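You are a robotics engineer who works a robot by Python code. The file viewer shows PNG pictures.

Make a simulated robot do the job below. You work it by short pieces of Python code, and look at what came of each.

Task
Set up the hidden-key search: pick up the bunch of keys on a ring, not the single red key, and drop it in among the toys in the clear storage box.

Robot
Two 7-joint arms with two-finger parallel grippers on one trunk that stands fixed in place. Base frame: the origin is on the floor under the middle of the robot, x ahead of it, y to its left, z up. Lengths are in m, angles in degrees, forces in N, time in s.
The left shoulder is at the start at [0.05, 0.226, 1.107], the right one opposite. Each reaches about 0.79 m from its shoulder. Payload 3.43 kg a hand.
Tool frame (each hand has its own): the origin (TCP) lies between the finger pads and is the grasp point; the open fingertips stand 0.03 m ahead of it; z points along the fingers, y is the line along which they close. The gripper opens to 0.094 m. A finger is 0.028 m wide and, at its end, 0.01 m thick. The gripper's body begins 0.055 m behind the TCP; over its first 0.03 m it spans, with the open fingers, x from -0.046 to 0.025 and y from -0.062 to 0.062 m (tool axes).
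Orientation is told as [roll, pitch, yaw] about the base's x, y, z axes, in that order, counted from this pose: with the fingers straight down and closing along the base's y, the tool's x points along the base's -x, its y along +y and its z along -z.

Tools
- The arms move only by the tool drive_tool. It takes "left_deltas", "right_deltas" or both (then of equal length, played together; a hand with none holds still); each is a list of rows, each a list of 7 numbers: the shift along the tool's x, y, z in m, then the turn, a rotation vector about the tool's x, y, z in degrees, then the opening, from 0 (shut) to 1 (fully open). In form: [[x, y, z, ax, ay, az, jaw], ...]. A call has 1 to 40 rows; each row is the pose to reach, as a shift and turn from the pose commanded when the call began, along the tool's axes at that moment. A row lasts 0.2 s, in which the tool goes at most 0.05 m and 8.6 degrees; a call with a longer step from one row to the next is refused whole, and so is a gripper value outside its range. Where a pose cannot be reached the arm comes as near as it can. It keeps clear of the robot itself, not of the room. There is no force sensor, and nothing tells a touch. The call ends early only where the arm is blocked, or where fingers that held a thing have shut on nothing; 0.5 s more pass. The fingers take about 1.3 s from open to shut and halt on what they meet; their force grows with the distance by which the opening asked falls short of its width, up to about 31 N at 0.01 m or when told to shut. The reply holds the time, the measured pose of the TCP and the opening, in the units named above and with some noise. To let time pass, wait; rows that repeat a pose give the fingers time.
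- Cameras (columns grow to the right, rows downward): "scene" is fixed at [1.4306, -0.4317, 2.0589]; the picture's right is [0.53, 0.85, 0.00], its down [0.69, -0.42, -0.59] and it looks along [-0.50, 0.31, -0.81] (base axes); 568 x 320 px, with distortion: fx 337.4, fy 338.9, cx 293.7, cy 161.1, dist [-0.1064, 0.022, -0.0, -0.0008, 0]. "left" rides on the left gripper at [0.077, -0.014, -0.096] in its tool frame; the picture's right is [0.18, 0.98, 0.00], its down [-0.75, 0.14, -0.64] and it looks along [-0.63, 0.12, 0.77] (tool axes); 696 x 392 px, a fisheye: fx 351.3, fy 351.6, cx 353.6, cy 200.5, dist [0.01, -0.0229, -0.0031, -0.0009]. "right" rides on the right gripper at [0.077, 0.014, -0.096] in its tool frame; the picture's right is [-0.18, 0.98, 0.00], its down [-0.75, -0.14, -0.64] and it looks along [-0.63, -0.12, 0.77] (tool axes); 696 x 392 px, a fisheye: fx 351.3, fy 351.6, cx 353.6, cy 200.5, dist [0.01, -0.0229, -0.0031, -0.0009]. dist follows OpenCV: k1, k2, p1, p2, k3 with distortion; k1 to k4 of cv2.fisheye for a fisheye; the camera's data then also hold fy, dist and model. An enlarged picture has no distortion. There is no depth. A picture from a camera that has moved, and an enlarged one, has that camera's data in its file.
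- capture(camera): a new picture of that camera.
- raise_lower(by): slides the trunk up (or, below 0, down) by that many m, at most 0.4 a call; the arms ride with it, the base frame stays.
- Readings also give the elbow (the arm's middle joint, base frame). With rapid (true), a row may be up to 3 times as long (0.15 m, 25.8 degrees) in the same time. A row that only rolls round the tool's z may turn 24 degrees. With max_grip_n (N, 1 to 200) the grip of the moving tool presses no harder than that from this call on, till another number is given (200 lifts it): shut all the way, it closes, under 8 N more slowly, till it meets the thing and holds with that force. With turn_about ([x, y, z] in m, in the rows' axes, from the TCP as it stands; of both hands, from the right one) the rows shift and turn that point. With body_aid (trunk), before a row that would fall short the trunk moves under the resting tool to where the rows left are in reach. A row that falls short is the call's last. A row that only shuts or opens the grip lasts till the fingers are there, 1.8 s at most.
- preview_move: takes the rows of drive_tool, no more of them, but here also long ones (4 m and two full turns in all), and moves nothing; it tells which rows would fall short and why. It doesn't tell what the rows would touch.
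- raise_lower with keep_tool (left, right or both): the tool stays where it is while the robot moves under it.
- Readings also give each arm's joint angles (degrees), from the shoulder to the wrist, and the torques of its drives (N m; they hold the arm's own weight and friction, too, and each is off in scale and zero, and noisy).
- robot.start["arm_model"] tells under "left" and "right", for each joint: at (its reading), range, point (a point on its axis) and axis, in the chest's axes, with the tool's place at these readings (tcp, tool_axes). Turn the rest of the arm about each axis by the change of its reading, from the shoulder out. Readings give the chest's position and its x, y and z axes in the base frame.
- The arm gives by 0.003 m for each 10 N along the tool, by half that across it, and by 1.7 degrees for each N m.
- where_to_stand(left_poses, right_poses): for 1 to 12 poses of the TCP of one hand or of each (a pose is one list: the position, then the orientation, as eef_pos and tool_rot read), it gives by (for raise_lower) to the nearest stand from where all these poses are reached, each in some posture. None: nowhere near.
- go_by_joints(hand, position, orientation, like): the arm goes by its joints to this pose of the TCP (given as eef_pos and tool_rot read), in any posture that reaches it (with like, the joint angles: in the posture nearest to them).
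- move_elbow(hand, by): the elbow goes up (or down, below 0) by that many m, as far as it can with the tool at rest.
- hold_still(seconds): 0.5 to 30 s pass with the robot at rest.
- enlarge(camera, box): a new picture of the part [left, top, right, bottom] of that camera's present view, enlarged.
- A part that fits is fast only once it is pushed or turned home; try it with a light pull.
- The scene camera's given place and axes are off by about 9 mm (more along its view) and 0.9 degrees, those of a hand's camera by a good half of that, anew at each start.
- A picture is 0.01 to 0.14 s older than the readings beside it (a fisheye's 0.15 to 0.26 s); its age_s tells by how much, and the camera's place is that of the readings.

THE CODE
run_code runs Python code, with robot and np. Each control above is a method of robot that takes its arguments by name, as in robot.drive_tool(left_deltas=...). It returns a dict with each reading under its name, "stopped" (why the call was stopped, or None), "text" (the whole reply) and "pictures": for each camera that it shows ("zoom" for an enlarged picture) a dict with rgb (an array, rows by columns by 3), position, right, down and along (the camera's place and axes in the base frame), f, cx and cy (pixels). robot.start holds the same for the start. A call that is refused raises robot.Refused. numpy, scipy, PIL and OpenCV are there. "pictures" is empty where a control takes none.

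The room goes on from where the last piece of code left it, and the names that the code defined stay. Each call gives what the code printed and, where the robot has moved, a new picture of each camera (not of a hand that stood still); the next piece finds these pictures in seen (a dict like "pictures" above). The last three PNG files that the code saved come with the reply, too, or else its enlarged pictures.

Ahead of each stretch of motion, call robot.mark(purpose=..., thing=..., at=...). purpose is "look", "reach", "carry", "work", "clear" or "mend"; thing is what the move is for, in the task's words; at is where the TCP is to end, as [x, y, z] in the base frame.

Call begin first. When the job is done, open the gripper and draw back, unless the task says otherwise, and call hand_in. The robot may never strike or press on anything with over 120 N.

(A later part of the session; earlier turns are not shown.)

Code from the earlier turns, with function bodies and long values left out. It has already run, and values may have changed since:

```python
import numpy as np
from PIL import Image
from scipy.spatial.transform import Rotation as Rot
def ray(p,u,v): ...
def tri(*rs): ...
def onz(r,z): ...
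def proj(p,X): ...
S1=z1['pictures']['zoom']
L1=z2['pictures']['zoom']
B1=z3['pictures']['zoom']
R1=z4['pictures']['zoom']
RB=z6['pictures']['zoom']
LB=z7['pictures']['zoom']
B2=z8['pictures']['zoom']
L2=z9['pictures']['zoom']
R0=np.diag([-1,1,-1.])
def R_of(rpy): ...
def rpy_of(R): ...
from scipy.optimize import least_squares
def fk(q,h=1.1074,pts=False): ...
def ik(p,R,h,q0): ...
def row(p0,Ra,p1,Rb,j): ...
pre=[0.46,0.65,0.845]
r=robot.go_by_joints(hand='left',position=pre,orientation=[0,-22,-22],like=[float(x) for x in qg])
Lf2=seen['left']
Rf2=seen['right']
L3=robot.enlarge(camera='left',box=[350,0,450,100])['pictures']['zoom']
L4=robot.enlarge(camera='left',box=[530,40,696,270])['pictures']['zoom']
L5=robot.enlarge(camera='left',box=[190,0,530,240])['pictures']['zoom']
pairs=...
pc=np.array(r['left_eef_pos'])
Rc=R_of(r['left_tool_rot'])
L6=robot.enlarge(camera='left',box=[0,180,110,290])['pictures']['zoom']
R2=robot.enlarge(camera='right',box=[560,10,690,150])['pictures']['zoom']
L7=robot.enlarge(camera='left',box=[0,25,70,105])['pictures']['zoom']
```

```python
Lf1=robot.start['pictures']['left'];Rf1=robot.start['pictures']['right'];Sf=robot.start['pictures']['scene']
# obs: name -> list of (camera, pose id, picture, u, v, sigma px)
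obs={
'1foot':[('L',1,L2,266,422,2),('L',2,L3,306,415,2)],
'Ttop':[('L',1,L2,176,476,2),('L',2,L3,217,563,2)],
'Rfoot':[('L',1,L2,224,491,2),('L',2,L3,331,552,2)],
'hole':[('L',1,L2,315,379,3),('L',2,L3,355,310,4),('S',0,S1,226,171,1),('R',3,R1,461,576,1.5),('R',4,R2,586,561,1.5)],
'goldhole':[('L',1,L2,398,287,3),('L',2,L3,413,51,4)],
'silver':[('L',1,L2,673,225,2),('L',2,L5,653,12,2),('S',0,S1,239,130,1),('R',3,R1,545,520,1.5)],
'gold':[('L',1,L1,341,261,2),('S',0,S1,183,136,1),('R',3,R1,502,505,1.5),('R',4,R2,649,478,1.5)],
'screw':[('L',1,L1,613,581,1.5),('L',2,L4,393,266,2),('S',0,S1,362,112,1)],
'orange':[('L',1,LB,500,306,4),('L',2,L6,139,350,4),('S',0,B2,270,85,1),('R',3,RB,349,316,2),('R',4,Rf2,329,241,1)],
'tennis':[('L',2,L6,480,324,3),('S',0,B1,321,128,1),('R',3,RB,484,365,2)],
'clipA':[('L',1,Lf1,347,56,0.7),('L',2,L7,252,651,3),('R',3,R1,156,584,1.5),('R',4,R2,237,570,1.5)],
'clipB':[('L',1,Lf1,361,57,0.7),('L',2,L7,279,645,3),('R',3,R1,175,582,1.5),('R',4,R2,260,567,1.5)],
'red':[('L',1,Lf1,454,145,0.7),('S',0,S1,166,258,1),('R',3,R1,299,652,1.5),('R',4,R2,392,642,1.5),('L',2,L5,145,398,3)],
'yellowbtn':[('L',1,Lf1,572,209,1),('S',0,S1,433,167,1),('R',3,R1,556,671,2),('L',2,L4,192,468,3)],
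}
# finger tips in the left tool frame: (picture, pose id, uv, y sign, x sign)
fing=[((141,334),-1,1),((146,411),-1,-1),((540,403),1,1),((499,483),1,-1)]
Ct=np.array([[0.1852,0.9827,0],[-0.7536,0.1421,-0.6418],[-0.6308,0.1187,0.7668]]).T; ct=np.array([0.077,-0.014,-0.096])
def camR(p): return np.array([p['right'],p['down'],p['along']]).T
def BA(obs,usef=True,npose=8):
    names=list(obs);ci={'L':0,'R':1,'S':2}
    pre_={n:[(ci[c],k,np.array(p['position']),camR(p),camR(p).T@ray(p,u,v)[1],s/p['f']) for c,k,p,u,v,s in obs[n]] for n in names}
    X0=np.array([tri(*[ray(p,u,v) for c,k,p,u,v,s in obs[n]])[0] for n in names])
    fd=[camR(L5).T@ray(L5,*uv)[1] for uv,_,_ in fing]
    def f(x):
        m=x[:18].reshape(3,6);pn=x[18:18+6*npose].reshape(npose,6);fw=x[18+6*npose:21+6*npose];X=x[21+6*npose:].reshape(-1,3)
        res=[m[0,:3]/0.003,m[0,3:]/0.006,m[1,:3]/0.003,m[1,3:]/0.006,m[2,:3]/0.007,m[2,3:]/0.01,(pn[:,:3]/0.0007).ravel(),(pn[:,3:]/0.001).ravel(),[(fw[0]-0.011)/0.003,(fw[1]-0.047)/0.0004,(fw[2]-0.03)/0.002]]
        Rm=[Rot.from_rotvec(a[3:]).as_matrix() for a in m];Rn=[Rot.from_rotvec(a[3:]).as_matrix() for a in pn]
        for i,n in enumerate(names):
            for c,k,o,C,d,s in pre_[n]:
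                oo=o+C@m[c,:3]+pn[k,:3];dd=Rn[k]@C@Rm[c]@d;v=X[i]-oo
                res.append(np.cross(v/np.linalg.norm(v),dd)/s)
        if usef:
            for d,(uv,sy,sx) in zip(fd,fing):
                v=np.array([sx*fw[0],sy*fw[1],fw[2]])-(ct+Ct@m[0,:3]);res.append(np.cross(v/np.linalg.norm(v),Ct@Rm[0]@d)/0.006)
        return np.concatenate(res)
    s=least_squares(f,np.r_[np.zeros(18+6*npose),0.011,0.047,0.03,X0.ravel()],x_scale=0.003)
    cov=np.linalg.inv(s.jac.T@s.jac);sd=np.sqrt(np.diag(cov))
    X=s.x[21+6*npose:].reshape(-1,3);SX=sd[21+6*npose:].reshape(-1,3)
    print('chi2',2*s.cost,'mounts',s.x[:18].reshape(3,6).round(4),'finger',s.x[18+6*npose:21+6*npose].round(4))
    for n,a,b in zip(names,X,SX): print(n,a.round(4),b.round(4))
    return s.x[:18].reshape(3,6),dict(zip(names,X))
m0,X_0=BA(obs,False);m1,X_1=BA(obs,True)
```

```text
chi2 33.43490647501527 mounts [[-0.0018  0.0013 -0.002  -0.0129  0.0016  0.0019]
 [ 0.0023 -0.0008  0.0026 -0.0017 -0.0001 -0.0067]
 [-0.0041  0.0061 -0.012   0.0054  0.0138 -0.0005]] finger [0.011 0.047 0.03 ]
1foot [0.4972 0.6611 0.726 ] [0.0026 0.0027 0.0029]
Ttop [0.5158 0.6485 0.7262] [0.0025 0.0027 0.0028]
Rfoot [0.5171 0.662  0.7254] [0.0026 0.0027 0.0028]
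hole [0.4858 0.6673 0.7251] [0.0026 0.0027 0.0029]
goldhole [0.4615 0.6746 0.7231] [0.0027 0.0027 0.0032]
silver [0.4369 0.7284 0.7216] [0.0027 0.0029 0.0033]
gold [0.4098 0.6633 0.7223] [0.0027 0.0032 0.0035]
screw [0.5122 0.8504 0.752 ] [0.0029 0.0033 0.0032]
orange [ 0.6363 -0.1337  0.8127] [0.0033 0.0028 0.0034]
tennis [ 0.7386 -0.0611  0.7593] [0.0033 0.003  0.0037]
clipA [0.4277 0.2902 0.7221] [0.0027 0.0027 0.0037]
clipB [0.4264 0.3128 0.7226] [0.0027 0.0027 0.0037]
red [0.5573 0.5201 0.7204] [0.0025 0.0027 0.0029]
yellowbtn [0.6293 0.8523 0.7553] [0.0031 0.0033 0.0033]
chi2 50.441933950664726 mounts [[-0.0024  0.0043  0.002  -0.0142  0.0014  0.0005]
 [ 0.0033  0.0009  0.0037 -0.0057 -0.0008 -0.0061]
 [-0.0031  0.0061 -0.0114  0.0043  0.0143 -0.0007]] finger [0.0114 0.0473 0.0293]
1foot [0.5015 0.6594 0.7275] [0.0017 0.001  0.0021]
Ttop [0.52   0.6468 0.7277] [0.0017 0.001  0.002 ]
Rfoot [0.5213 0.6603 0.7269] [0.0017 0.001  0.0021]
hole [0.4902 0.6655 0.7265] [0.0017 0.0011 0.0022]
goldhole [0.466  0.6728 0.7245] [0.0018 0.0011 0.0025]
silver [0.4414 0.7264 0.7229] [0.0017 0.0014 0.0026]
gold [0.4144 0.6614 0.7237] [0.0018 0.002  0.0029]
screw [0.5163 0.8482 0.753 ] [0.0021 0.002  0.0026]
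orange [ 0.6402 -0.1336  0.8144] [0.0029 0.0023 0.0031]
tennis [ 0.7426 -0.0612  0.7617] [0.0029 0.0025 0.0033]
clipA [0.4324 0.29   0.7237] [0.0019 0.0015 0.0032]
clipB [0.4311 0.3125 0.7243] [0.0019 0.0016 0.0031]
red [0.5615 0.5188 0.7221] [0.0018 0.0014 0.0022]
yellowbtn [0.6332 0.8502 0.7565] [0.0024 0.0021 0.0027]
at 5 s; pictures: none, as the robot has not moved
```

```python
def cor(p,m):
    q=dict(p);C=camR(p);C2=C@Rot.from_rotvec(m[3:]).as_matrix()
    q['position']=np.array(p['position'])+C@m[:3];q['right'],q['down'],q['along']=C2.T;return q
L3c=cor(L3,m1[0])
cs=np.array([onz(ray(L3c,*q),0.7273) for q in [(237,375),(406,402),(340,600),(183,571)]]);print(cs,cs.mean(0))
hd=(cs[2]+cs[3]-cs[0]-cs[1])/2;print('heading',np.degrees(np.arctan2(hd[1],hd[0])),np.linalg.norm(hd))
print('width',np.linalg.norm(onz(ray(L3c,182,440),0.724)-onz(ray(L3c,412,476),0.724)),'len',onz(ray(L3c,330,335),0.724),onz(ray(L3c,255,603),0.726))
tagc=cs.mean(0);hd/=np.linalg.norm(hd)
def Rg_(yaw,lean,pitch): return Rot.from_euler('ZXY',[yaw,lean,pitch],degrees=True).as_matrix()@R0
pcmd=np.array(pre);Rcmd=R_of([0,-22,-22])
for a in ((-22,0,-35),(-18,0,-32),(-18,2,-32),(-18,2,-35),(-15,2,-32),(-20,3,-36)):
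    Rg=Rg_(*a);low=tagc-0.005*hd;low[2]=0.7212
    pg=low-Rg@np.array([0.0114,0,0.0297])
    q,e=ik(pg,Rg,0.9974,np.array(r['left_joint angles']))
    print(a,pg.round(4),np.linalg.norm(pg-0.19*Rg[:,2]-[0.05,0.2264,0.9974]).round(4),q,e,robot.preview_move(left_deltas=[row(pcmd,Rcmd,pg,Rg,0.5)])['text'])
```

```text
[[0.496  0.6531 0.7273]
 [0.5023 0.6708 0.7273]
 [0.5291 0.6614 0.7273]
 [0.5218 0.6431 0.7273]] [0.5123 0.6571 0.7273]
heading -20.245048218039745 0.028031767693101325
width 0.027041634565979997 len [0.4952 0.6632 0.724 ] [0.5293 0.6509 0.726 ]
(-22, 0, -35) [0.5005 0.6617 0.7521] 0.5974 [ 64.   55.7 -17.5  14.9  71.9 -77.  -75.8] 0.0 every row is in reach
(-18, 0, -32) [0.5018 0.6607 0.7524] 0.592 [ 57.8  57.1 -17.3  24.7  71.5 -76.5 -65.3] 0.0 every row is in reach
(-18, 2, -32) [0.5015 0.6597 0.7524] 0.5857 [ 52.3  58.5 -15.7  31.4  72.8 -75.2 -62.4] 0.0 every row is in reach
(-18, 2, -35) [0.5    0.6602 0.752 ] 0.5836 [ 48.5  59.2 -12.6  33.3  75.8 -73.9 -63.3] 0.0 every row is in reach
(-15, 2, -32) [0.5015 0.6593 0.7524] 0.5807 [ 48.7  59.4 -14.7  35.7  73.1 -73.8 -57. ] 0.0 every row is in reach
(-20, 3, -36) [0.4993 0.6601 0.7519] 0.5838 [ 47.9  59.3 -11.7  33.2  76.8 -73.8 -66.4] 0.0 every row is in reach
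at 5 s; pictures: scene
```

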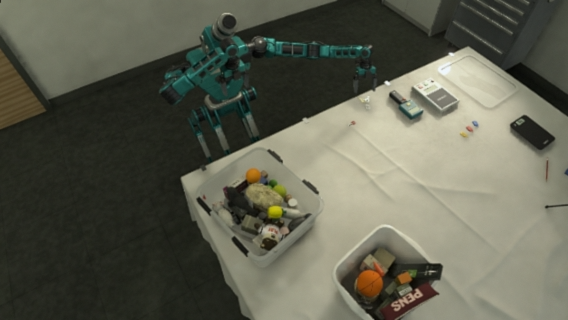

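```python
from scipy.spatial.transform import Slerp
def ease(n): 
    t=np.arange(1,n+1)/n; return t*t*(3-2*t)
def line(p0,Ra,j0,p1,Rb,j1,n):
    sl=Slerp([0,1],Rot.from_matrix([Ra,Rb]))
    return [[float(v) for v in row(p0,Ra,p0+(p1-p0)*s,sl(s).as_matrix(),j0+(j1-j0)*s)] for s in ease(n)]
Rg=Rg_(-18,1,-33);low=tagc-0.005*hd;low[2]=0.7212
pg=low-Rg@np.array([0.0114,0,0.0297])
p1=pg+0.25*(pcmd-pg)
print(pg,p1,rpy_of(Rg))
robot.mark(purpose='reach',thing='bunch of keys on a ring',at=[float(v) for v in pg])
r=robot.drive_tool(left_deltas=line(pcmd,Rcmd,1,p1,Rg,0.52,7));print(r['text'])
pcmd,Rcmd=p1,Rg
L8=robot.enlarge(camera='left',box=[270,10,470,210])['pictures']['zoom']
L9=robot.enlarge(camera='left',box=[520,0,696,220])['pictures']['zoom']
L10=robot.enlarge(camera='left',box=[0,0,270,230])['pictures']['zoom']
```

```text
[0.5011499  0.66035781 0.75231266] [0.49086242 0.65776836 0.7754845 ] [  1.19231224 -32.99433318 -18.64934682]
time: 6.9
left_eef_pos: [0.4917, 0.659, 0.7755]
left_tool_rot: [1.1, -32.8, -18.4]
left_width: 0.0481
left_joint angles: [48.6, 61.6, -13.4, 37.9, 75.4, -78.0, -58.6]
left_joint torques: [9.65, 9.21, 3.5, 4.21, 0.37, 0.31, 0.02]
left_elbow: [0.1732, 0.4895, 0.9137]
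right_eef_pos: [0.343, -0.0452, 1.0789]
right_tool_rot: [0.0, 0.0, 0.0]
right_width: 0.0938
right_joint angles: [116.3, 18.6, -69.0, 93.5, -60.4, 115.2, -93.5]
right_joint torques: [11.21, -0.3, 5.96, -1.6, -0.16, 0.14, 0.07]
right_elbow: [0.3114, -0.3055, 1.1344]
left joints allow a turn about the tool's z of: [110.0, -230.0]
trunk travel left (down, up): [-0.025, 0.242]
chest position: [0.0002, 0.0008, 0.9974]
chest axes: [[1.0, 0.0, -0.0001], [0.0, 1.0, 0.0], [0.0001, 0.0, 1.0]]
at 7 s; pictures: scene, left, 042_zoom.png, 043_zoom.png, 044_zoom.png
```

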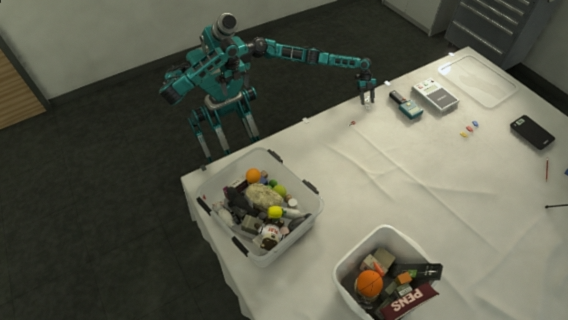

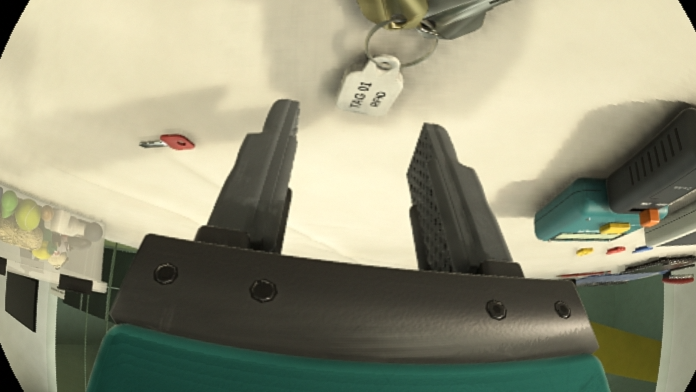

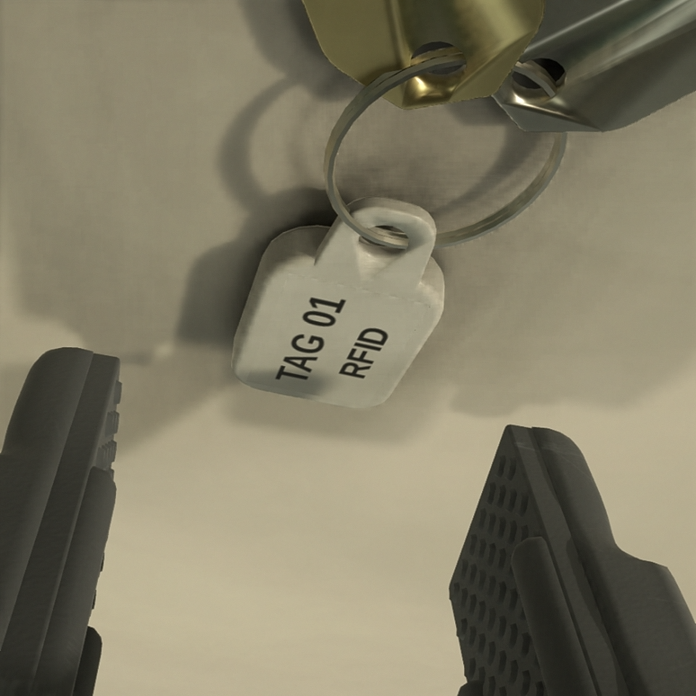

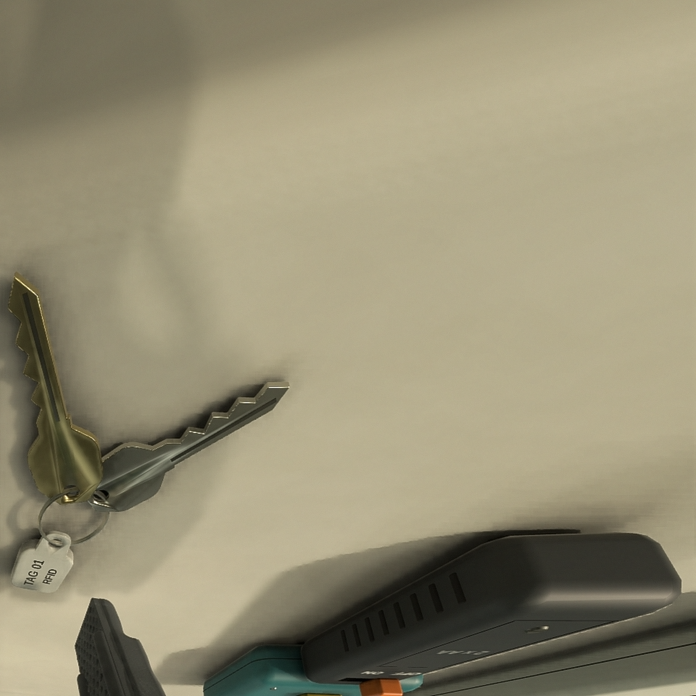

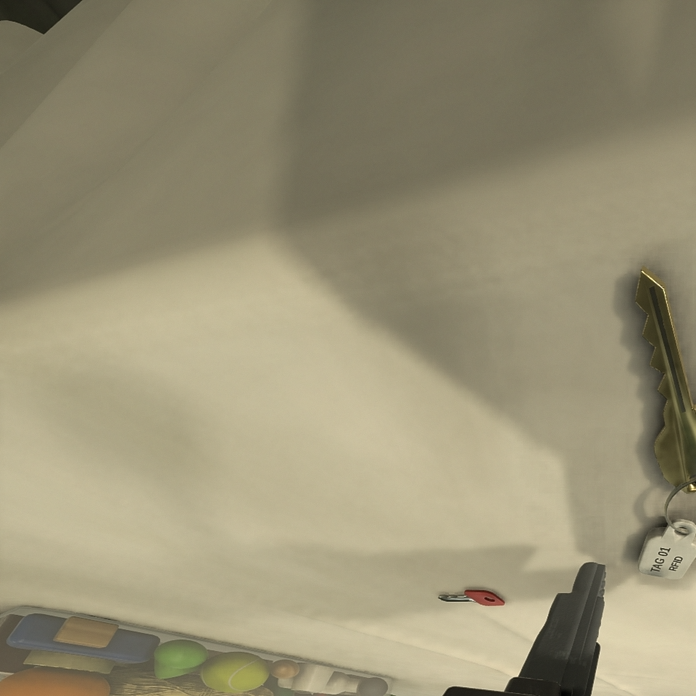

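```python
add={'1foot':(L8,344,299,1.5),'Ttop':(L8,276,377,1.5),'Rfoot':(L8,361,378,1.5),'hole':(L8,385,238,3),'goldhole':(L8,438,58,3),'silver':(L9,288,387,2),'gold':(L9,18,277,2),'screw':(L9,539,628,1.5),'red':(L10,489,599,1.5),'tennis':(L10,235,671,1.5)}
for n,a in add.items(): obs[n].append(('L',5)+a)
m0,X_0=BA(obs,False);m1,X_1=BA(obs,True)
# finger corner from the two openings
for m in (m0,m1):
    C=Ct@Rot.from_rotvec(m[0,3:]).as_matrix();o=ct+Ct@m[0,:3]
    for a,b,sy in (((540,403),(505,425),1),((499,483),(448,592),1),((141,334),(120,358),-1)):
        print(tri((o-[0,sy*0.04705,0],C@camR(L5).T@ray(L5,*a)[1]),(o-[0,sy*0.02405,0],C@camR(L8).T@ray(L8,*b)[1])))
print(L8['position'],pcmd+Rcmd@ct)
```

```text
chi2 38.20846563694285 mounts [[-0.002   0.0009 -0.0025 -0.013   0.0024  0.0017]
 [ 0.0023 -0.001   0.0026 -0.0011  0.0003 -0.0066]
 [-0.0044  0.0059 -0.0116  0.0056  0.014  -0.0004]] finger [0.011 0.047 0.03 ]
1foot [0.4966 0.6614 0.7259] [0.0023 0.0025 0.0025]
Ttop [0.5151 0.6488 0.7262] [0.0023 0.0025 0.0024]
Rfoot [0.5161 0.6621 0.7259] [0.0023 0.0025 0.0024]
hole [0.4852 0.6676 0.7253] [0.0024 0.0025 0.0025]
goldhole [0.4608 0.6748 0.7232] [0.0024 0.0026 0.0027]
silver [0.4362 0.7288 0.7215] [0.0025 0.0027 0.0028]
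gold [0.4094 0.6646 0.7214] [0.0024 0.0026 0.0027]
screw [0.5115 0.8514 0.7517] [0.0026 0.003  0.0027]
orange [ 0.6357 -0.1333  0.8126] [0.0031 0.0027 0.0032]
tennis [ 0.7381 -0.0607  0.7588] [0.0031 0.0028 0.0034]
clipA [0.4272 0.2903 0.7221] [0.0026 0.0026 0.0036]
clipB [0.4258 0.3129 0.7226] [0.0026 0.0026 0.0035]
red [0.5567 0.5199 0.7212] [0.0023 0.0025 0.0025]
yellowbtn [0.6288 0.8528 0.7552] [0.0028 0.0031 0.003 ]
chi2 56.77010285169918 mounts [[-0.0027  0.0043  0.0017 -0.0143  0.0029  0.001 ]
 [ 0.0036  0.0009  0.0037 -0.0053  0.0002 -0.0056]
 [-0.0032  0.006  -0.0109  0.0047  0.0147 -0.0013]] finger [0.0114 0.0473 0.0293]
1foot [0.5011 0.66   0.7283] [0.0015 0.0008 0.0016]
Ttop [0.5195 0.6474 0.7286] [0.0015 0.0008 0.0016]
Rfoot [0.5204 0.6608 0.7283] [0.0015 0.0008 0.0016]
hole [0.4897 0.6662 0.7276] [0.0016 0.0008 0.0017]
goldhole [0.4654 0.6733 0.7255] [0.0016 0.0008 0.0019]
silver [0.4409 0.727  0.7237] [0.0016 0.0012 0.0021]
gold [0.4142 0.6631 0.7237] [0.0015 0.001  0.002 ]
screw [0.5157 0.8493 0.7537] [0.0018 0.0016 0.002 ]
orange [ 0.64   -0.1327  0.8144] [0.0028 0.0022 0.003 ]
tennis [ 0.7425 -0.0602  0.7614] [0.0027 0.0023 0.0031]
clipA [0.4322 0.2907 0.7241] [0.0019 0.0014 0.0032]
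clipB [0.4308 0.3132 0.7246] [0.0019 0.0014 0.0031]
red [0.561  0.5191 0.7236] [0.0016 0.0012 0.0017]
yellowbtn [0.6327 0.8509 0.7574] [0.0021 0.0019 0.0023]
(array([0.0179, 0.0002, 0.0266]), [0.0001, 0.0001])
(array([-0.0111,  0.0017,  0.0306]), [0.0011, 0.0011])
(array([ 0.0145, -0.0024,  0.0335]), [0.0002, 0.0002])
(array([0.0124, 0.0006, 0.0274]), [0.0001, 0.0001])
(array([-0.0165,  0.0021,  0.0314]), [0.0011, 0.0011])
(array([ 0.009 , -0.002 ,  0.0344]), [0.0002, 0.0002])
[0.3756 0.6818 0.8147] [0.37518551 0.67992796 0.81380946]
at 7 s; pictures: none, as the robot has not moved
```

```python
pg=np.array([0.5005,0.6603,0.7533])
robot.mark(purpose='reach',thing='bunch of keys on a ring',at=[float(v) for v in pg])
r=robot.drive_tool(left_deltas=line(pcmd,Rcmd,0.52,pg,Rg,0.46,5));print(r['text'])
pcmd=pg
L11=robot.enlarge(camera='left',box=[270,30,470,230])['pictures']['zoom']
S3=robot.enlarge(camera='scene',box=[330,70,425,125])['pictures']['zoom']
```

```text
time: 8.5
left_eef_pos: [0.5019, 0.6604, 0.754]
left_tool_rot: [1.1, -32.9, -18.6]
left_width: 0.0422
left_joint angles: [54.2, 58.0, -15.4, 28.7, 72.7, -75.8, -63.9]
left_joint torques: [9.41, 8.46, 2.92, 5.01, 0.43, 0.24, 0.04]
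left_elbow: [0.1964, 0.4796, 0.9137]
right_eef_pos: [0.343, -0.0452, 1.0789]
right_tool_rot: [0.0, 0.0, 0.0]
right_width: 0.0938
right_joint angles: [116.3, 18.6, -69.0, 93.5, -60.4, 115.2, -93.5]
right_joint torques: [11.14, 0.11, 5.86, -1.59, -0.15, 0.14, 0.08]
right_elbow: [0.3114, -0.3055, 1.1344]
left joints allow a turn about the tool's z of: [110.0, -240.0]
trunk travel left (down, up): [-0.025, 0.242]
chest position: [0.0002, 0.0008, 0.9974]
chest axes: [[1.0, 0.0, 0.0], [0.0, 1.0, 0.0], [0.0, 0.0, 1.0]]
at 9 s; pictures: scene, left, 047_zoom.png, 048_zoom.png
```

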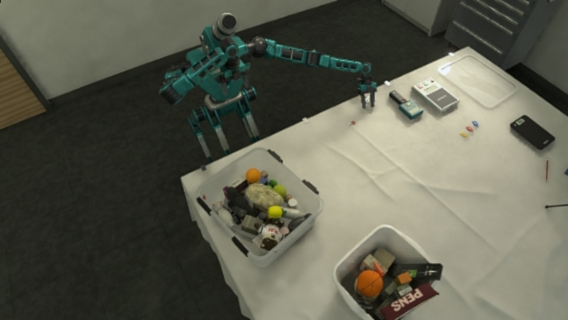

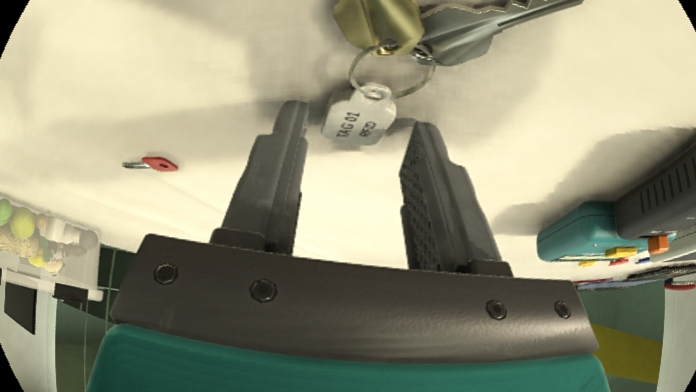

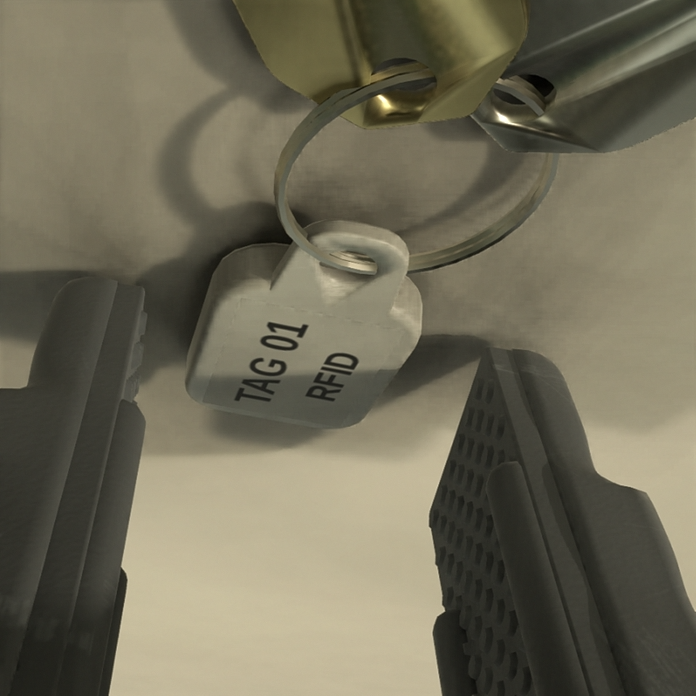

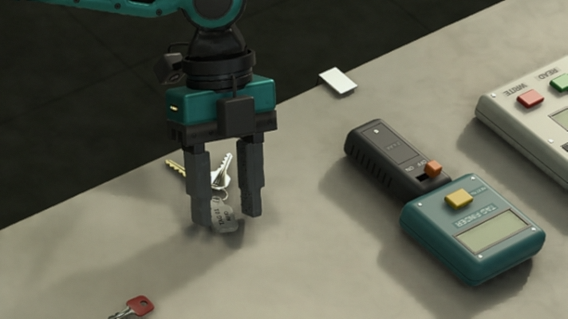

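```python
robot.mark(purpose='reach',thing='bunch of keys on a ring',at=[float(v) for v in pg])
r=robot.drive_tool(left_deltas=[[0,0,0,0,0,0,0]],max_grip_n=18);print(r['text'])
L12=robot.enlarge(camera='left',box=[270,30,470,230])['pictures']['zoom']
R3=robot.enlarge(camera='right',box=[235,150,435,300])['pictures']['zoom']
B3=robot.enlarge(camera='scene',box=[225,160,320,215])['pictures']['zoom']
```

```text
time: 9.7
left_eef_pos: [0.5011, 0.6623, 0.7537]
left_tool_rot: [1.1, -32.9, -18.5]
left_width: 0.025
left_joint angles: [53.9, 58.1, -15.3, 28.9, 72.8, -75.9, -63.9]
left_joint torques: [9.44, 9.11, 2.9, 4.68, 0.42, 0.25, -0.01]
left_elbow: [0.1952, 0.484, 0.9164]
right_eef_pos: [0.3429, -0.0452, 1.0789]
right_tool_rot: [0.0, 0.0, 0.0]
right_width: 0.0938
right_joint angles: [116.3, 18.6, -69.0, 93.5, -60.4, 115.2, -93.5]
right_joint torques: [11.23, 0.05, 5.92, -1.65, -0.14, 0.14, 0.09]
right_elbow: [0.3114, -0.3055, 1.1344]
left joints allow a turn about the tool's z of: [110.0, -240.0]
trunk travel left (down, up): [-0.025, 0.242]
chest position: [0.0002, 0.0008, 0.9974]
chest axes: [[1.0, 0.0, 0.0], [0.0, 1.0, 0.0], [0.0, 0.0, 1.0]]
at 10 s; pictures: scene, left, 051_zoom.png, 052_zoom.png, 053_zoom.png
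```

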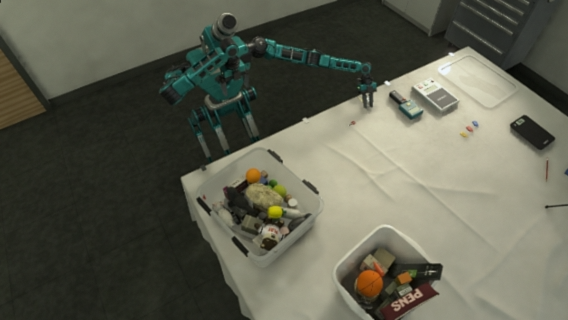

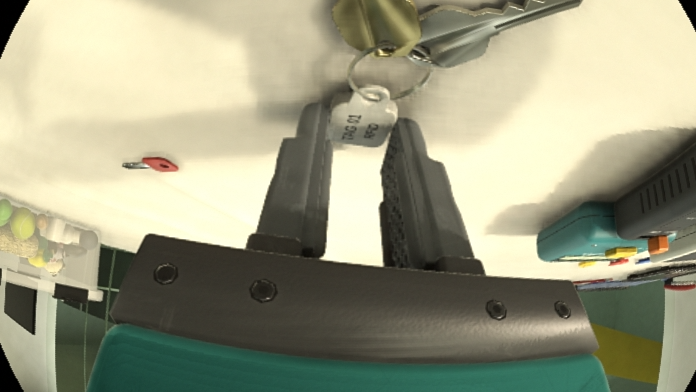

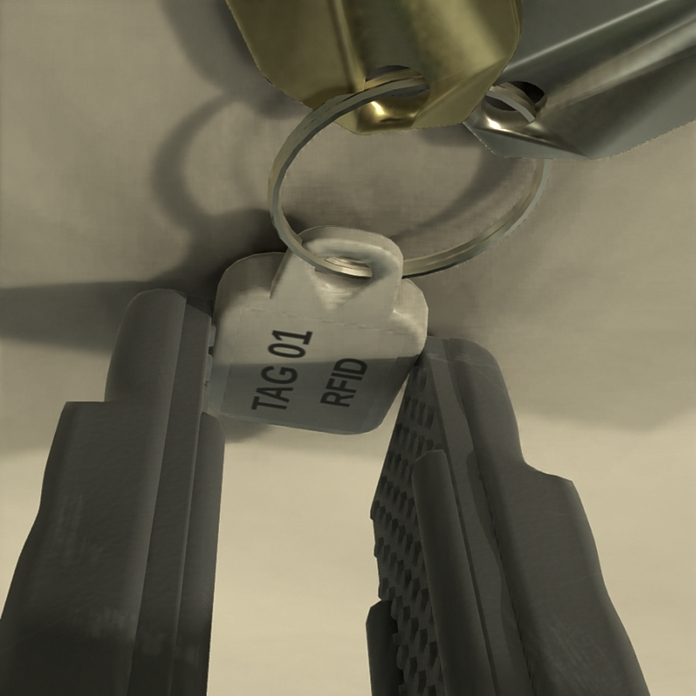

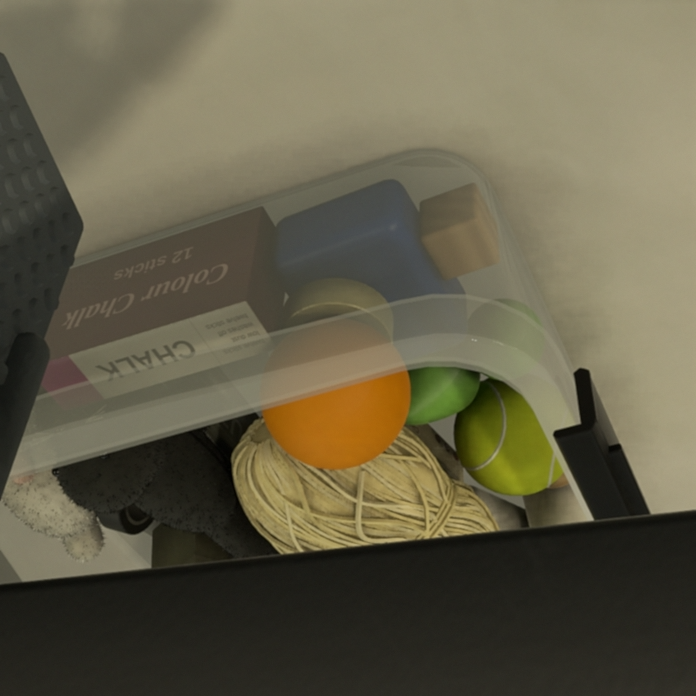

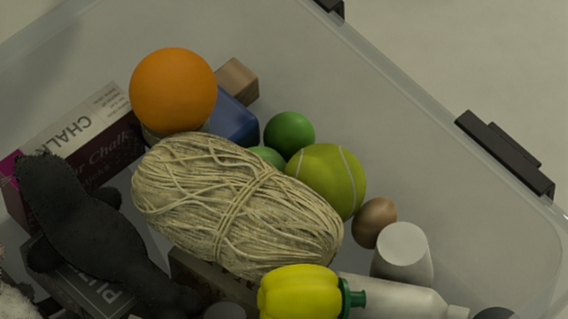

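```python
mm=(m0+m1)/2
B3c,R3c,RBc,L6c,B2c=cor(B3,mm[2]),cor(R3,mm[1]),cor(RB,mm[1]),cor(L6,mm[0]),cor(B2,mm[2])
print('orange',tri(ray(B3c,173,91),ray(R3c,336,394),ray(L6c,139,350)))
print('green ball',tri(ray(B3c,289,135),ray(RBc,473,291),ray(L6c,391,277)))
print('green egg',tri(ray(B3c,262,168),ray(RBc,424,322),ray(L6c,372,300)))
print('tennis',tri(ray(B3c,325,183),ray(RBc,484,365),ray(L6c,480,324)))
print('yarn',tri(ray(B3c,237,205),ray(RBc,372,425),ray(L6c,370,375)))
print('latch',tri(ray(B2c,303,25),ray(RBc,510,320),ray(R3c,555,431)),tri(ray(B2c,335,53),ray(RBc,557,431),ray(L6c,293,499)))
print('rim inner',[onz(ray(R3c,*q),0.885) for q in [(150,440),(410,368),(470,366),(520,395),(565,480)]])
from scipy.interpolate import CubicSpline,PchipInterpolator
W=np.array([pcmd,[0.495,0.655,0.81],[0.50,0.60,0.92],[0.56,0.38,1.01],[0.635,0.12,1.04],[0.69,-0.09,1.035]])
A=np.array([[-18,1,-33],[-17,1,-35],[-14,0,-40],[-12,0,-48],[-18,0,-55],[-26,0,-58]],float)
d=np.r_[0,np.cumsum(np.linalg.norm(np.diff(W,axis=0),axis=1))];print(d)
sp=CubicSpline(d,W,bc_type='natural');sa=PchipInterpolator(d,A)
ss=ease(34)*d[-1]
rows=[[float(v) for v in row(pcmd,Rcmd,sp(s),Rg_(*sa(s)),0)] for s in ss]
print(np.linalg.norm(np.diff(np.array(rows)[:,:3],axis=0),axis=1).max())
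q=np.array(r['left_joint angles'])
for s in ss[::3]:
    q,e=ik(sp(s),Rg_(*sa(s)),0.9974,q);print(sp(s).round(3),q,e,fk(q,0.9974,True)[2][3].round(3))
extra=[[float(v) for v in row(pcmd,Rcmd,np.array([0.695,-0.092,z]),Rg_(-26,0,pt),0)] for z,pt in ((0.99,-55),(0.945,-52))]
print(robot.preview_move(left_deltas=rows+extra)['text'])
```

```text
orange (array([ 0.6384, -0.1328,  0.8124]), [0.0011, 0.0003, 0.0013])
green ball (array([ 0.6836, -0.059 ,  0.7473]), [0.002, 0.0015, 0.0022])
green egg (array([ 0.7003, -0.0955,  0.7551]), [0.0019, 0.0021, 0.0009])
tennis (array([ 0.7423, -0.0604,  0.7587]), [0.0012, 0.0011, 0.0016])
yarn (array([ 0.7448, -0.1397,  0.7988]), [0.0023, 0.0027, 0.0022])
latch (array([ 0.5974, -0.0354,  0.8862]), [0.0009, 0.0009, 0.0012]) (array([ 0.6859, -0.0176,  0.8864]), [0.0015, 0.0018, 0.0022])
rim inner [array([ 0.5755, -0.1857,  0.885 ]), array([ 0.5551, -0.0828,  0.885 ]), array([ 0.5579, -0.0618,  0.885 ]), array([ 0.5757, -0.0464,  0.885 ]), array([ 0.6261, -0.0351,  0.885 ])]
[0.         0.05721215 0.18029749 0.4254505  0.69770957 0.91485007]
0.04202899943140552
[0.5   0.66  0.756] [ 52.8  58.5 -14.8  30.4  73.3 -75.9 -63.1] 0.0 [0.192 0.482 0.914]
[0.497 0.658 0.788] [ 50.1  61.6 -13.1  38.   75.1 -78.4 -57.8] 0.0 [0.176 0.491 0.917]
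[0.494 0.643 0.852] [ 47.5  66.2 -10.2  50.6  77.7 -82.3 -47.2] 0.0 [0.156 0.502 0.927]
[0.502 0.593 0.927] [ 47.8  68.8  -8.   66.2  78.8 -85.5 -31. ] 0.0 [0.147 0.508 0.937]
[0.524 0.503 0.98 ] [ 52.8  65.  -10.2  82.2  74.3 -87.4 -12.4] 0.0 [0.167 0.499 0.933]
[0.558 0.388 1.009] [ 61.2  53.9 -17.6  93.4  63.8 -89.6   5. ] 0.0 [0.22  0.468 0.925]
[0.592 0.272 1.027] [ 69.   39.7 -26.7  95.3  52.9 -90.3  15.8] 0.0 [0.28  0.413 0.928]
[0.623 0.162 1.038] [ 74.8  25.6 -34.5  89.6  44.5 -87.2  20.8] 0.0 [0.323 0.347 0.94 ]
[0.65  0.064 1.041] [ 79.2  12.6 -40.4  78.5  38.5 -81.3  22.8] 0.0 [0.347 0.279 0.956]
[ 0.671 -0.017  1.038] [ 83.1   1.4 -43.7  64.5  35.5 -73.6  22.2] 0.0 [0.354 0.219 0.975]
[ 0.685 -0.07   1.036] [ 86.8  -7.3 -44.8  50.6  35.1 -66.4  19.8] 0.0 [0.35  0.173 0.995]
[ 0.69  -0.09   1.035] [ 88.8 -10.9 -44.8  43.9  35.4 -63.1  18.2] 0.0 [0.346 0.154 1.005]
every row is in reach
at 10 s; pictures: scene
```

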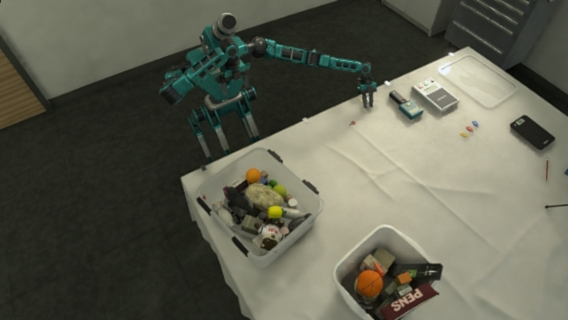

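```python
robot.mark(purpose='carry',thing='bunch of keys on a ring',at=[0.695,-0.092,0.945])
r=robot.drive_tool(left_deltas=rows);print(r['text'],r['stopped'])
pcmd,Rcmd=W[-1],Rg_(*A[-1])
S4=robot.enlarge(camera='scene',box=[205,80,345,215])['pictures']['zoom']
R4=robot.enlarge(camera='right',box=[235,130,475,300])['pictures']['zoom']
```

```text
time: 16.9
left_eef_pos: [0.6896, -0.0915, 1.0347]
left_tool_rot: [-0.1, -58.4, -25.8]
left_width: 0.025
left_joint angles: [88.9, -10.8, -45.4, 43.9, 35.6, -62.7, 18.8]
left_joint torques: [16.73, -0.77, 3.75, 4.04, -0.21, 0.94, -0.03]
left_elbow: [0.3453, 0.1585, 1.0076]
right_eef_pos: [0.3429, -0.0452, 1.0789]
right_tool_rot: [0.0, 0.0, 0.0]
right_width: 0.0938
right_joint angles: [116.3, 18.6, -69.0, 93.5, -60.4, 115.3, -93.6]
right_joint torques: [11.17, 0.36, 6.01, -1.51, -0.14, 0.11, 0.08]
right_elbow: [0.3114, -0.3055, 1.1344]
left joints allow a turn about the tool's z of: [200.0, -170.0]
trunk travel left (down, up): [-0.025, 0.242]
chest position: [0.0002, 0.0007, 0.9971]
chest axes: [[1.0, 0.0, 0.0], [0.0, 1.0, 0.0001], [0.0, -0.0001, 1.0]] None
at 17 s; pictures: scene, left, 058_zoom.png, 059_zoom.png
```

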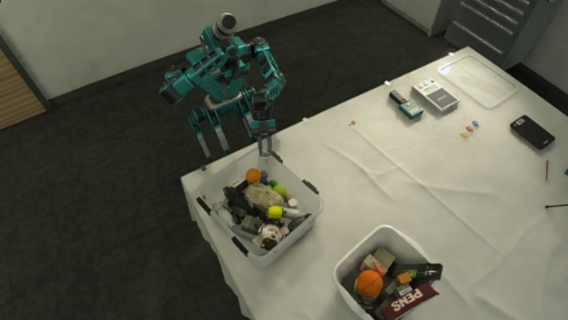

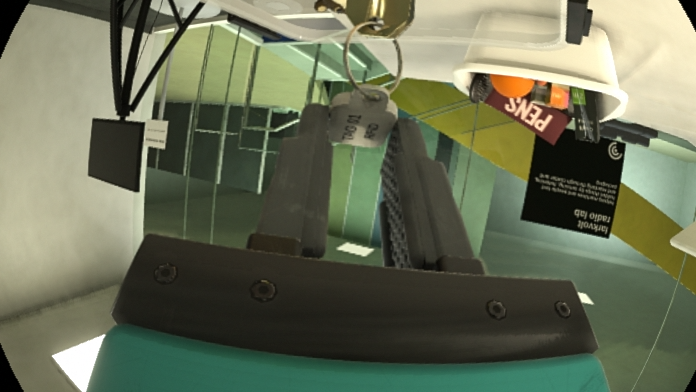

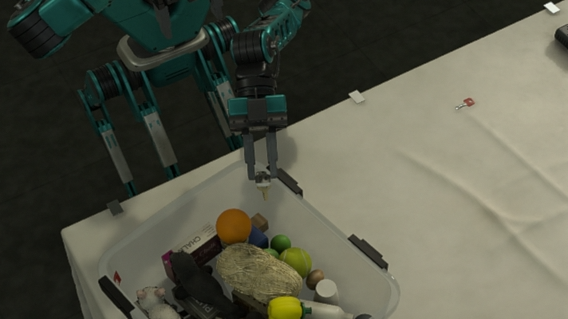

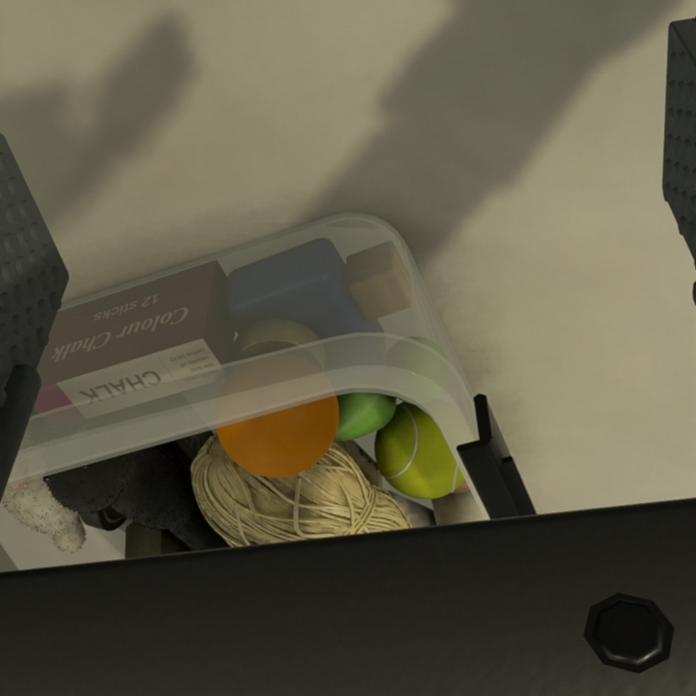

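```python
pd=np.array([0.703,-0.085,0.935]);Rd=Rg_(-26,0,-51)
rows=line(pcmd,Rcmd,0,pd,Rd,0,8)
t=robot.preview_move(left_deltas=rows)['text'];print(t)
if 'every row' in t:
    robot.mark(purpose='carry',thing='bunch of keys on a ring',at=[float(v) for v in pd])
    r=robot.drive_tool(left_deltas=rows);print(r['text'],r['stopped'])
    pcmd,Rcmd=pd,Rd
    S5=robot.enlarge(camera='scene',box=[205,120,345,215])['pictures']['zoom']
    R5=robot.enlarge(camera='right',box=[235,130,475,300])['pictures']['zoom']
```

```text
every row is in reach
time: 18.9
left_eef_pos: [0.703, -0.0834, 0.9345]
left_tool_rot: [-0.3, -51.1, -25.7]
left_width: 0.025
left_joint angles: [82.0, -11.8, -46.4, 38.6, 35.5, -59.7, 15.2]
left_joint torques: [16.73, -0.85, 3.17, 4.86, -0.23, 0.77, 0.04]
left_elbow: [0.343, 0.1491, 0.9689]
right_eef_pos: [0.343, -0.0452, 1.0789]
right_tool_rot: [0.0, 0.0, 0.0]
right_width: 0.0938
right_joint angles: [116.3, 18.6, -69.0, 93.5, -60.4, 115.3, -93.6]
right_joint torques: [11.18, -0.09, 5.78, -1.7, -0.15, 0.13, 0.07]
right_elbow: [0.3114, -0.3055, 1.1344]
left joints allow a turn about the tool's z of: [190.0, -170.0]
trunk travel left (down, up): [-0.025, 0.242]
chest position: [0.0002, 0.0008, 0.9971]
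chest axes: [[1.0, 0.0, -0.0001], [0.0, 1.0, 0.0], [0.0001, 0.0, 1.0]] None
at 19 s; pictures: scene, left, 063_zoom.png, 064_zoom.png
```

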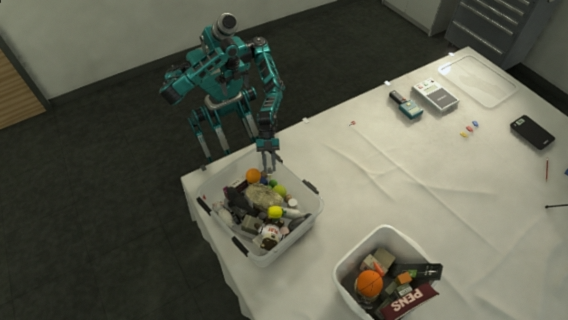

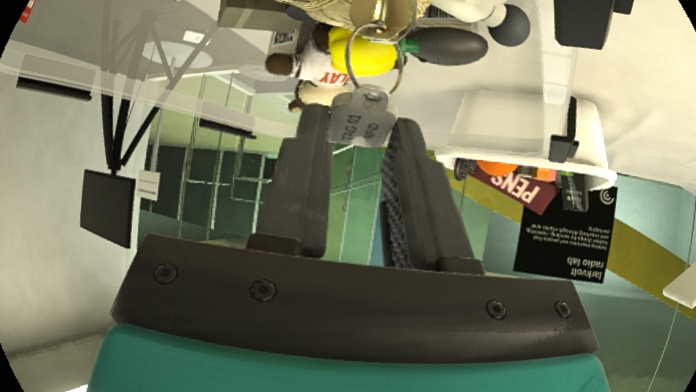

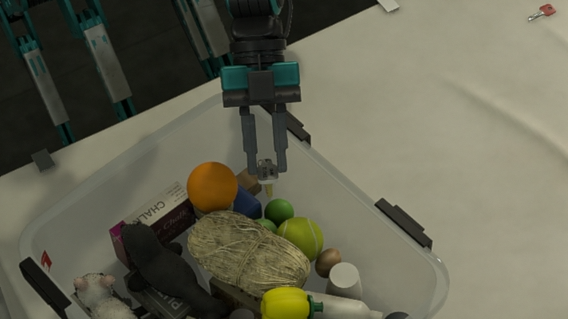

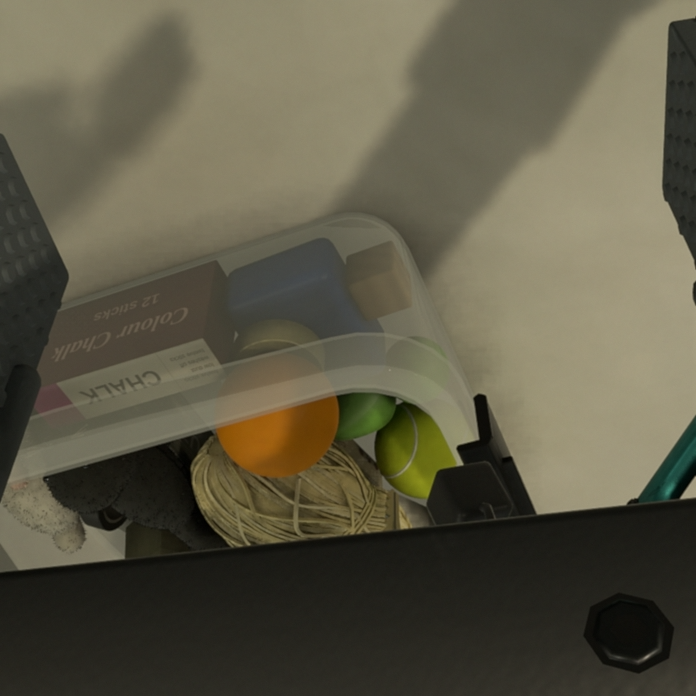

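```python
robot.mark(purpose='clear',thing='bunch of keys on a ring',at=[float(v) for v in pd])
r=robot.drive_tool(left_deltas=[[0,0,0,0,0,0,0.7]]);print(r['left_width'],r['stopped'])
S6=robot.enlarge(camera='scene',box=[225,155,320,215])['pictures']['zoom']
R6=robot.enlarge(camera='right',box=[300,180,430,290])['pictures']['zoom']
```

```text
0.0652 None
at 20 s; pictures: scene, left, 067_zoom.png, 068_zoom.png
```

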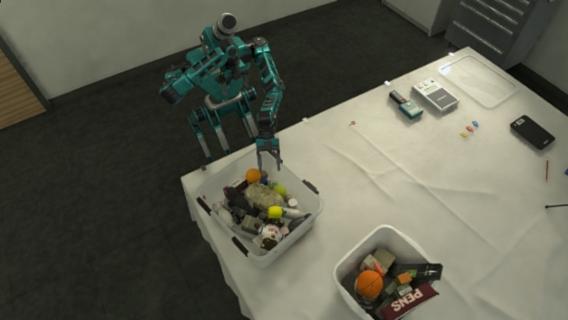

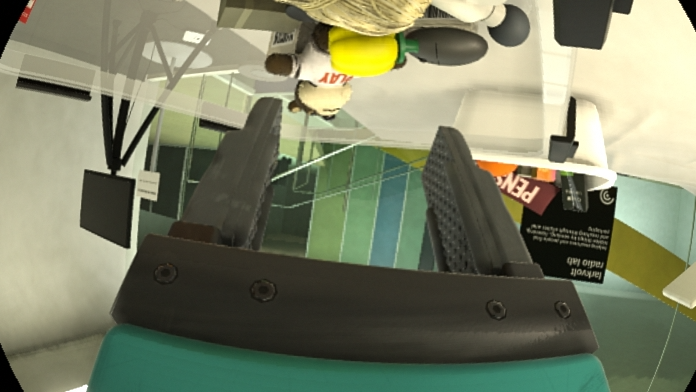

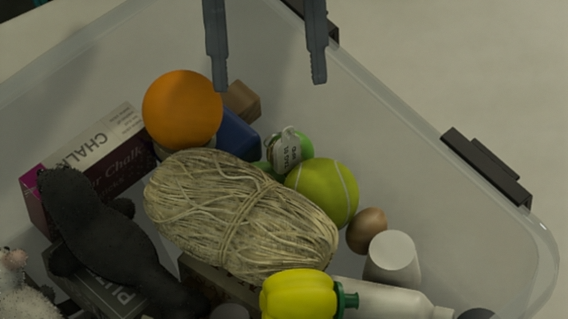

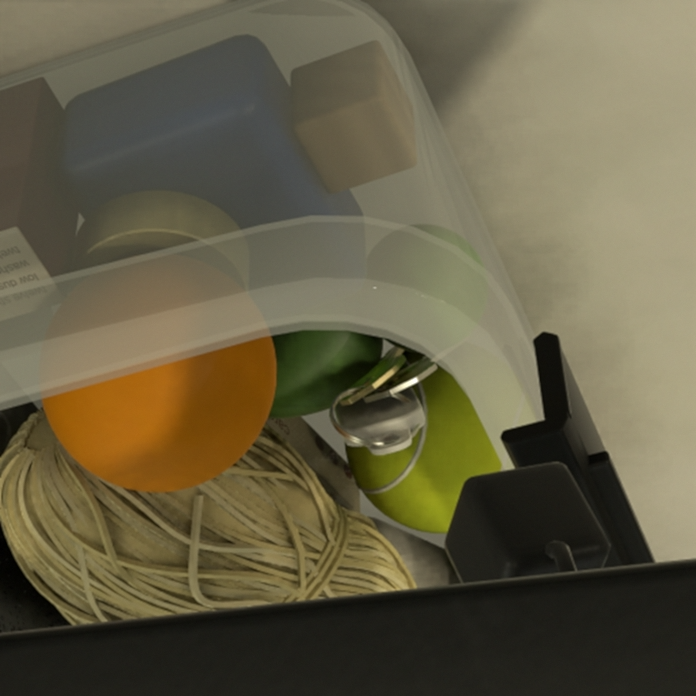

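```python
W=np.array([pcmd,[0.68,-0.055,0.995],[0.62,0.08,1.045],[0.56,0.20,1.05]])
A=np.array([[-26,0,-51],[-25,0,-53],[-19,0,-52],[-12,0,-48]],float)
d=np.r_[0,np.cumsum(np.linalg.norm(np.diff(W,axis=0),axis=1))]
sp=CubicSpline(d,W,bc_type='natural');sa=PchipInterpolator(d,A)
rows=[[float(v) for v in row(pcmd,Rcmd,sp(s),Rg_(*sa(s)),min(1,0.7+0.6*s/d[-1]))] for s in ease(13)*d[-1]]
t=robot.preview_move(left_deltas=rows)['text'];print(t)
if 'every row' in t:
    robot.mark(purpose='clear',thing='bunch of keys on a ring',at=[float(v) for v in W[-1]])
    r=robot.drive_tool(left_deltas=rows);print(r['text'],r['stopped'])
    S7=robot.enlarge(camera='scene',box=[225,160,320,215])['pictures']['zoom']
    S8=robot.enlarge(camera='scene',box=[190,140,330,272])['pictures']['zoom']
    S9=robot.enlarge(camera='scene',box=[330,70,425,135])['pictures']['zoom']
    R7=robot.enlarge(camera='right',box=[300,180,430,290])['pictures']['zoom']
    Image.fromarray(np.vstack([np.hstack([a['rgb'],b['rgb']]) for a,b in ((B3,S7),(B2,S8),(S1,S9))])).save('before_after.png')
    Image.fromarray(R7['rgb']).save('right_end.png')
```

```text
every row is in reach
time: 22.9
left_eef_pos: [0.5612, 0.2017, 1.0495]
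left_tool_rot: [0.1, -47.9, -12.1]
left_width: 0.0941
left_joint angles: [75.7, 32.1, -31.9, 100.2, 50.1, -101.6, 27.6]
left_joint torques: [13.47, 1.11, 4.92, 1.53, -0.28, 0.58, -0.03]
left_elbow: [0.3087, 0.3759, 0.949]
right_eef_pos: [0.343, -0.0452, 1.0789]
right_tool_rot: [0.0, 0.0, 0.0]
right_width: 0.0938
right_joint angles: [116.3, 18.6, -69.0, 93.5, -60.4, 115.2, -93.5]
right_joint torques: [11.54, -0.32, 5.92, -1.52, -0.16, 0.12, 0.08]
right_elbow: [0.3114, -0.3055, 1.1344]
left joints allow a turn about the tool's z of: [210.0, -160.0]
trunk travel left (down, up): [-0.025, 0.242]
chest position: [0.0002, 0.0008, 0.9975]
chest axes: [[1.0, 0.0, 0.0], [0.0, 1.0, 0.0], [0.0, 0.0, 1.0]] None
at 23 s; pictures: scene, left, before_after.png, right_end.png
```

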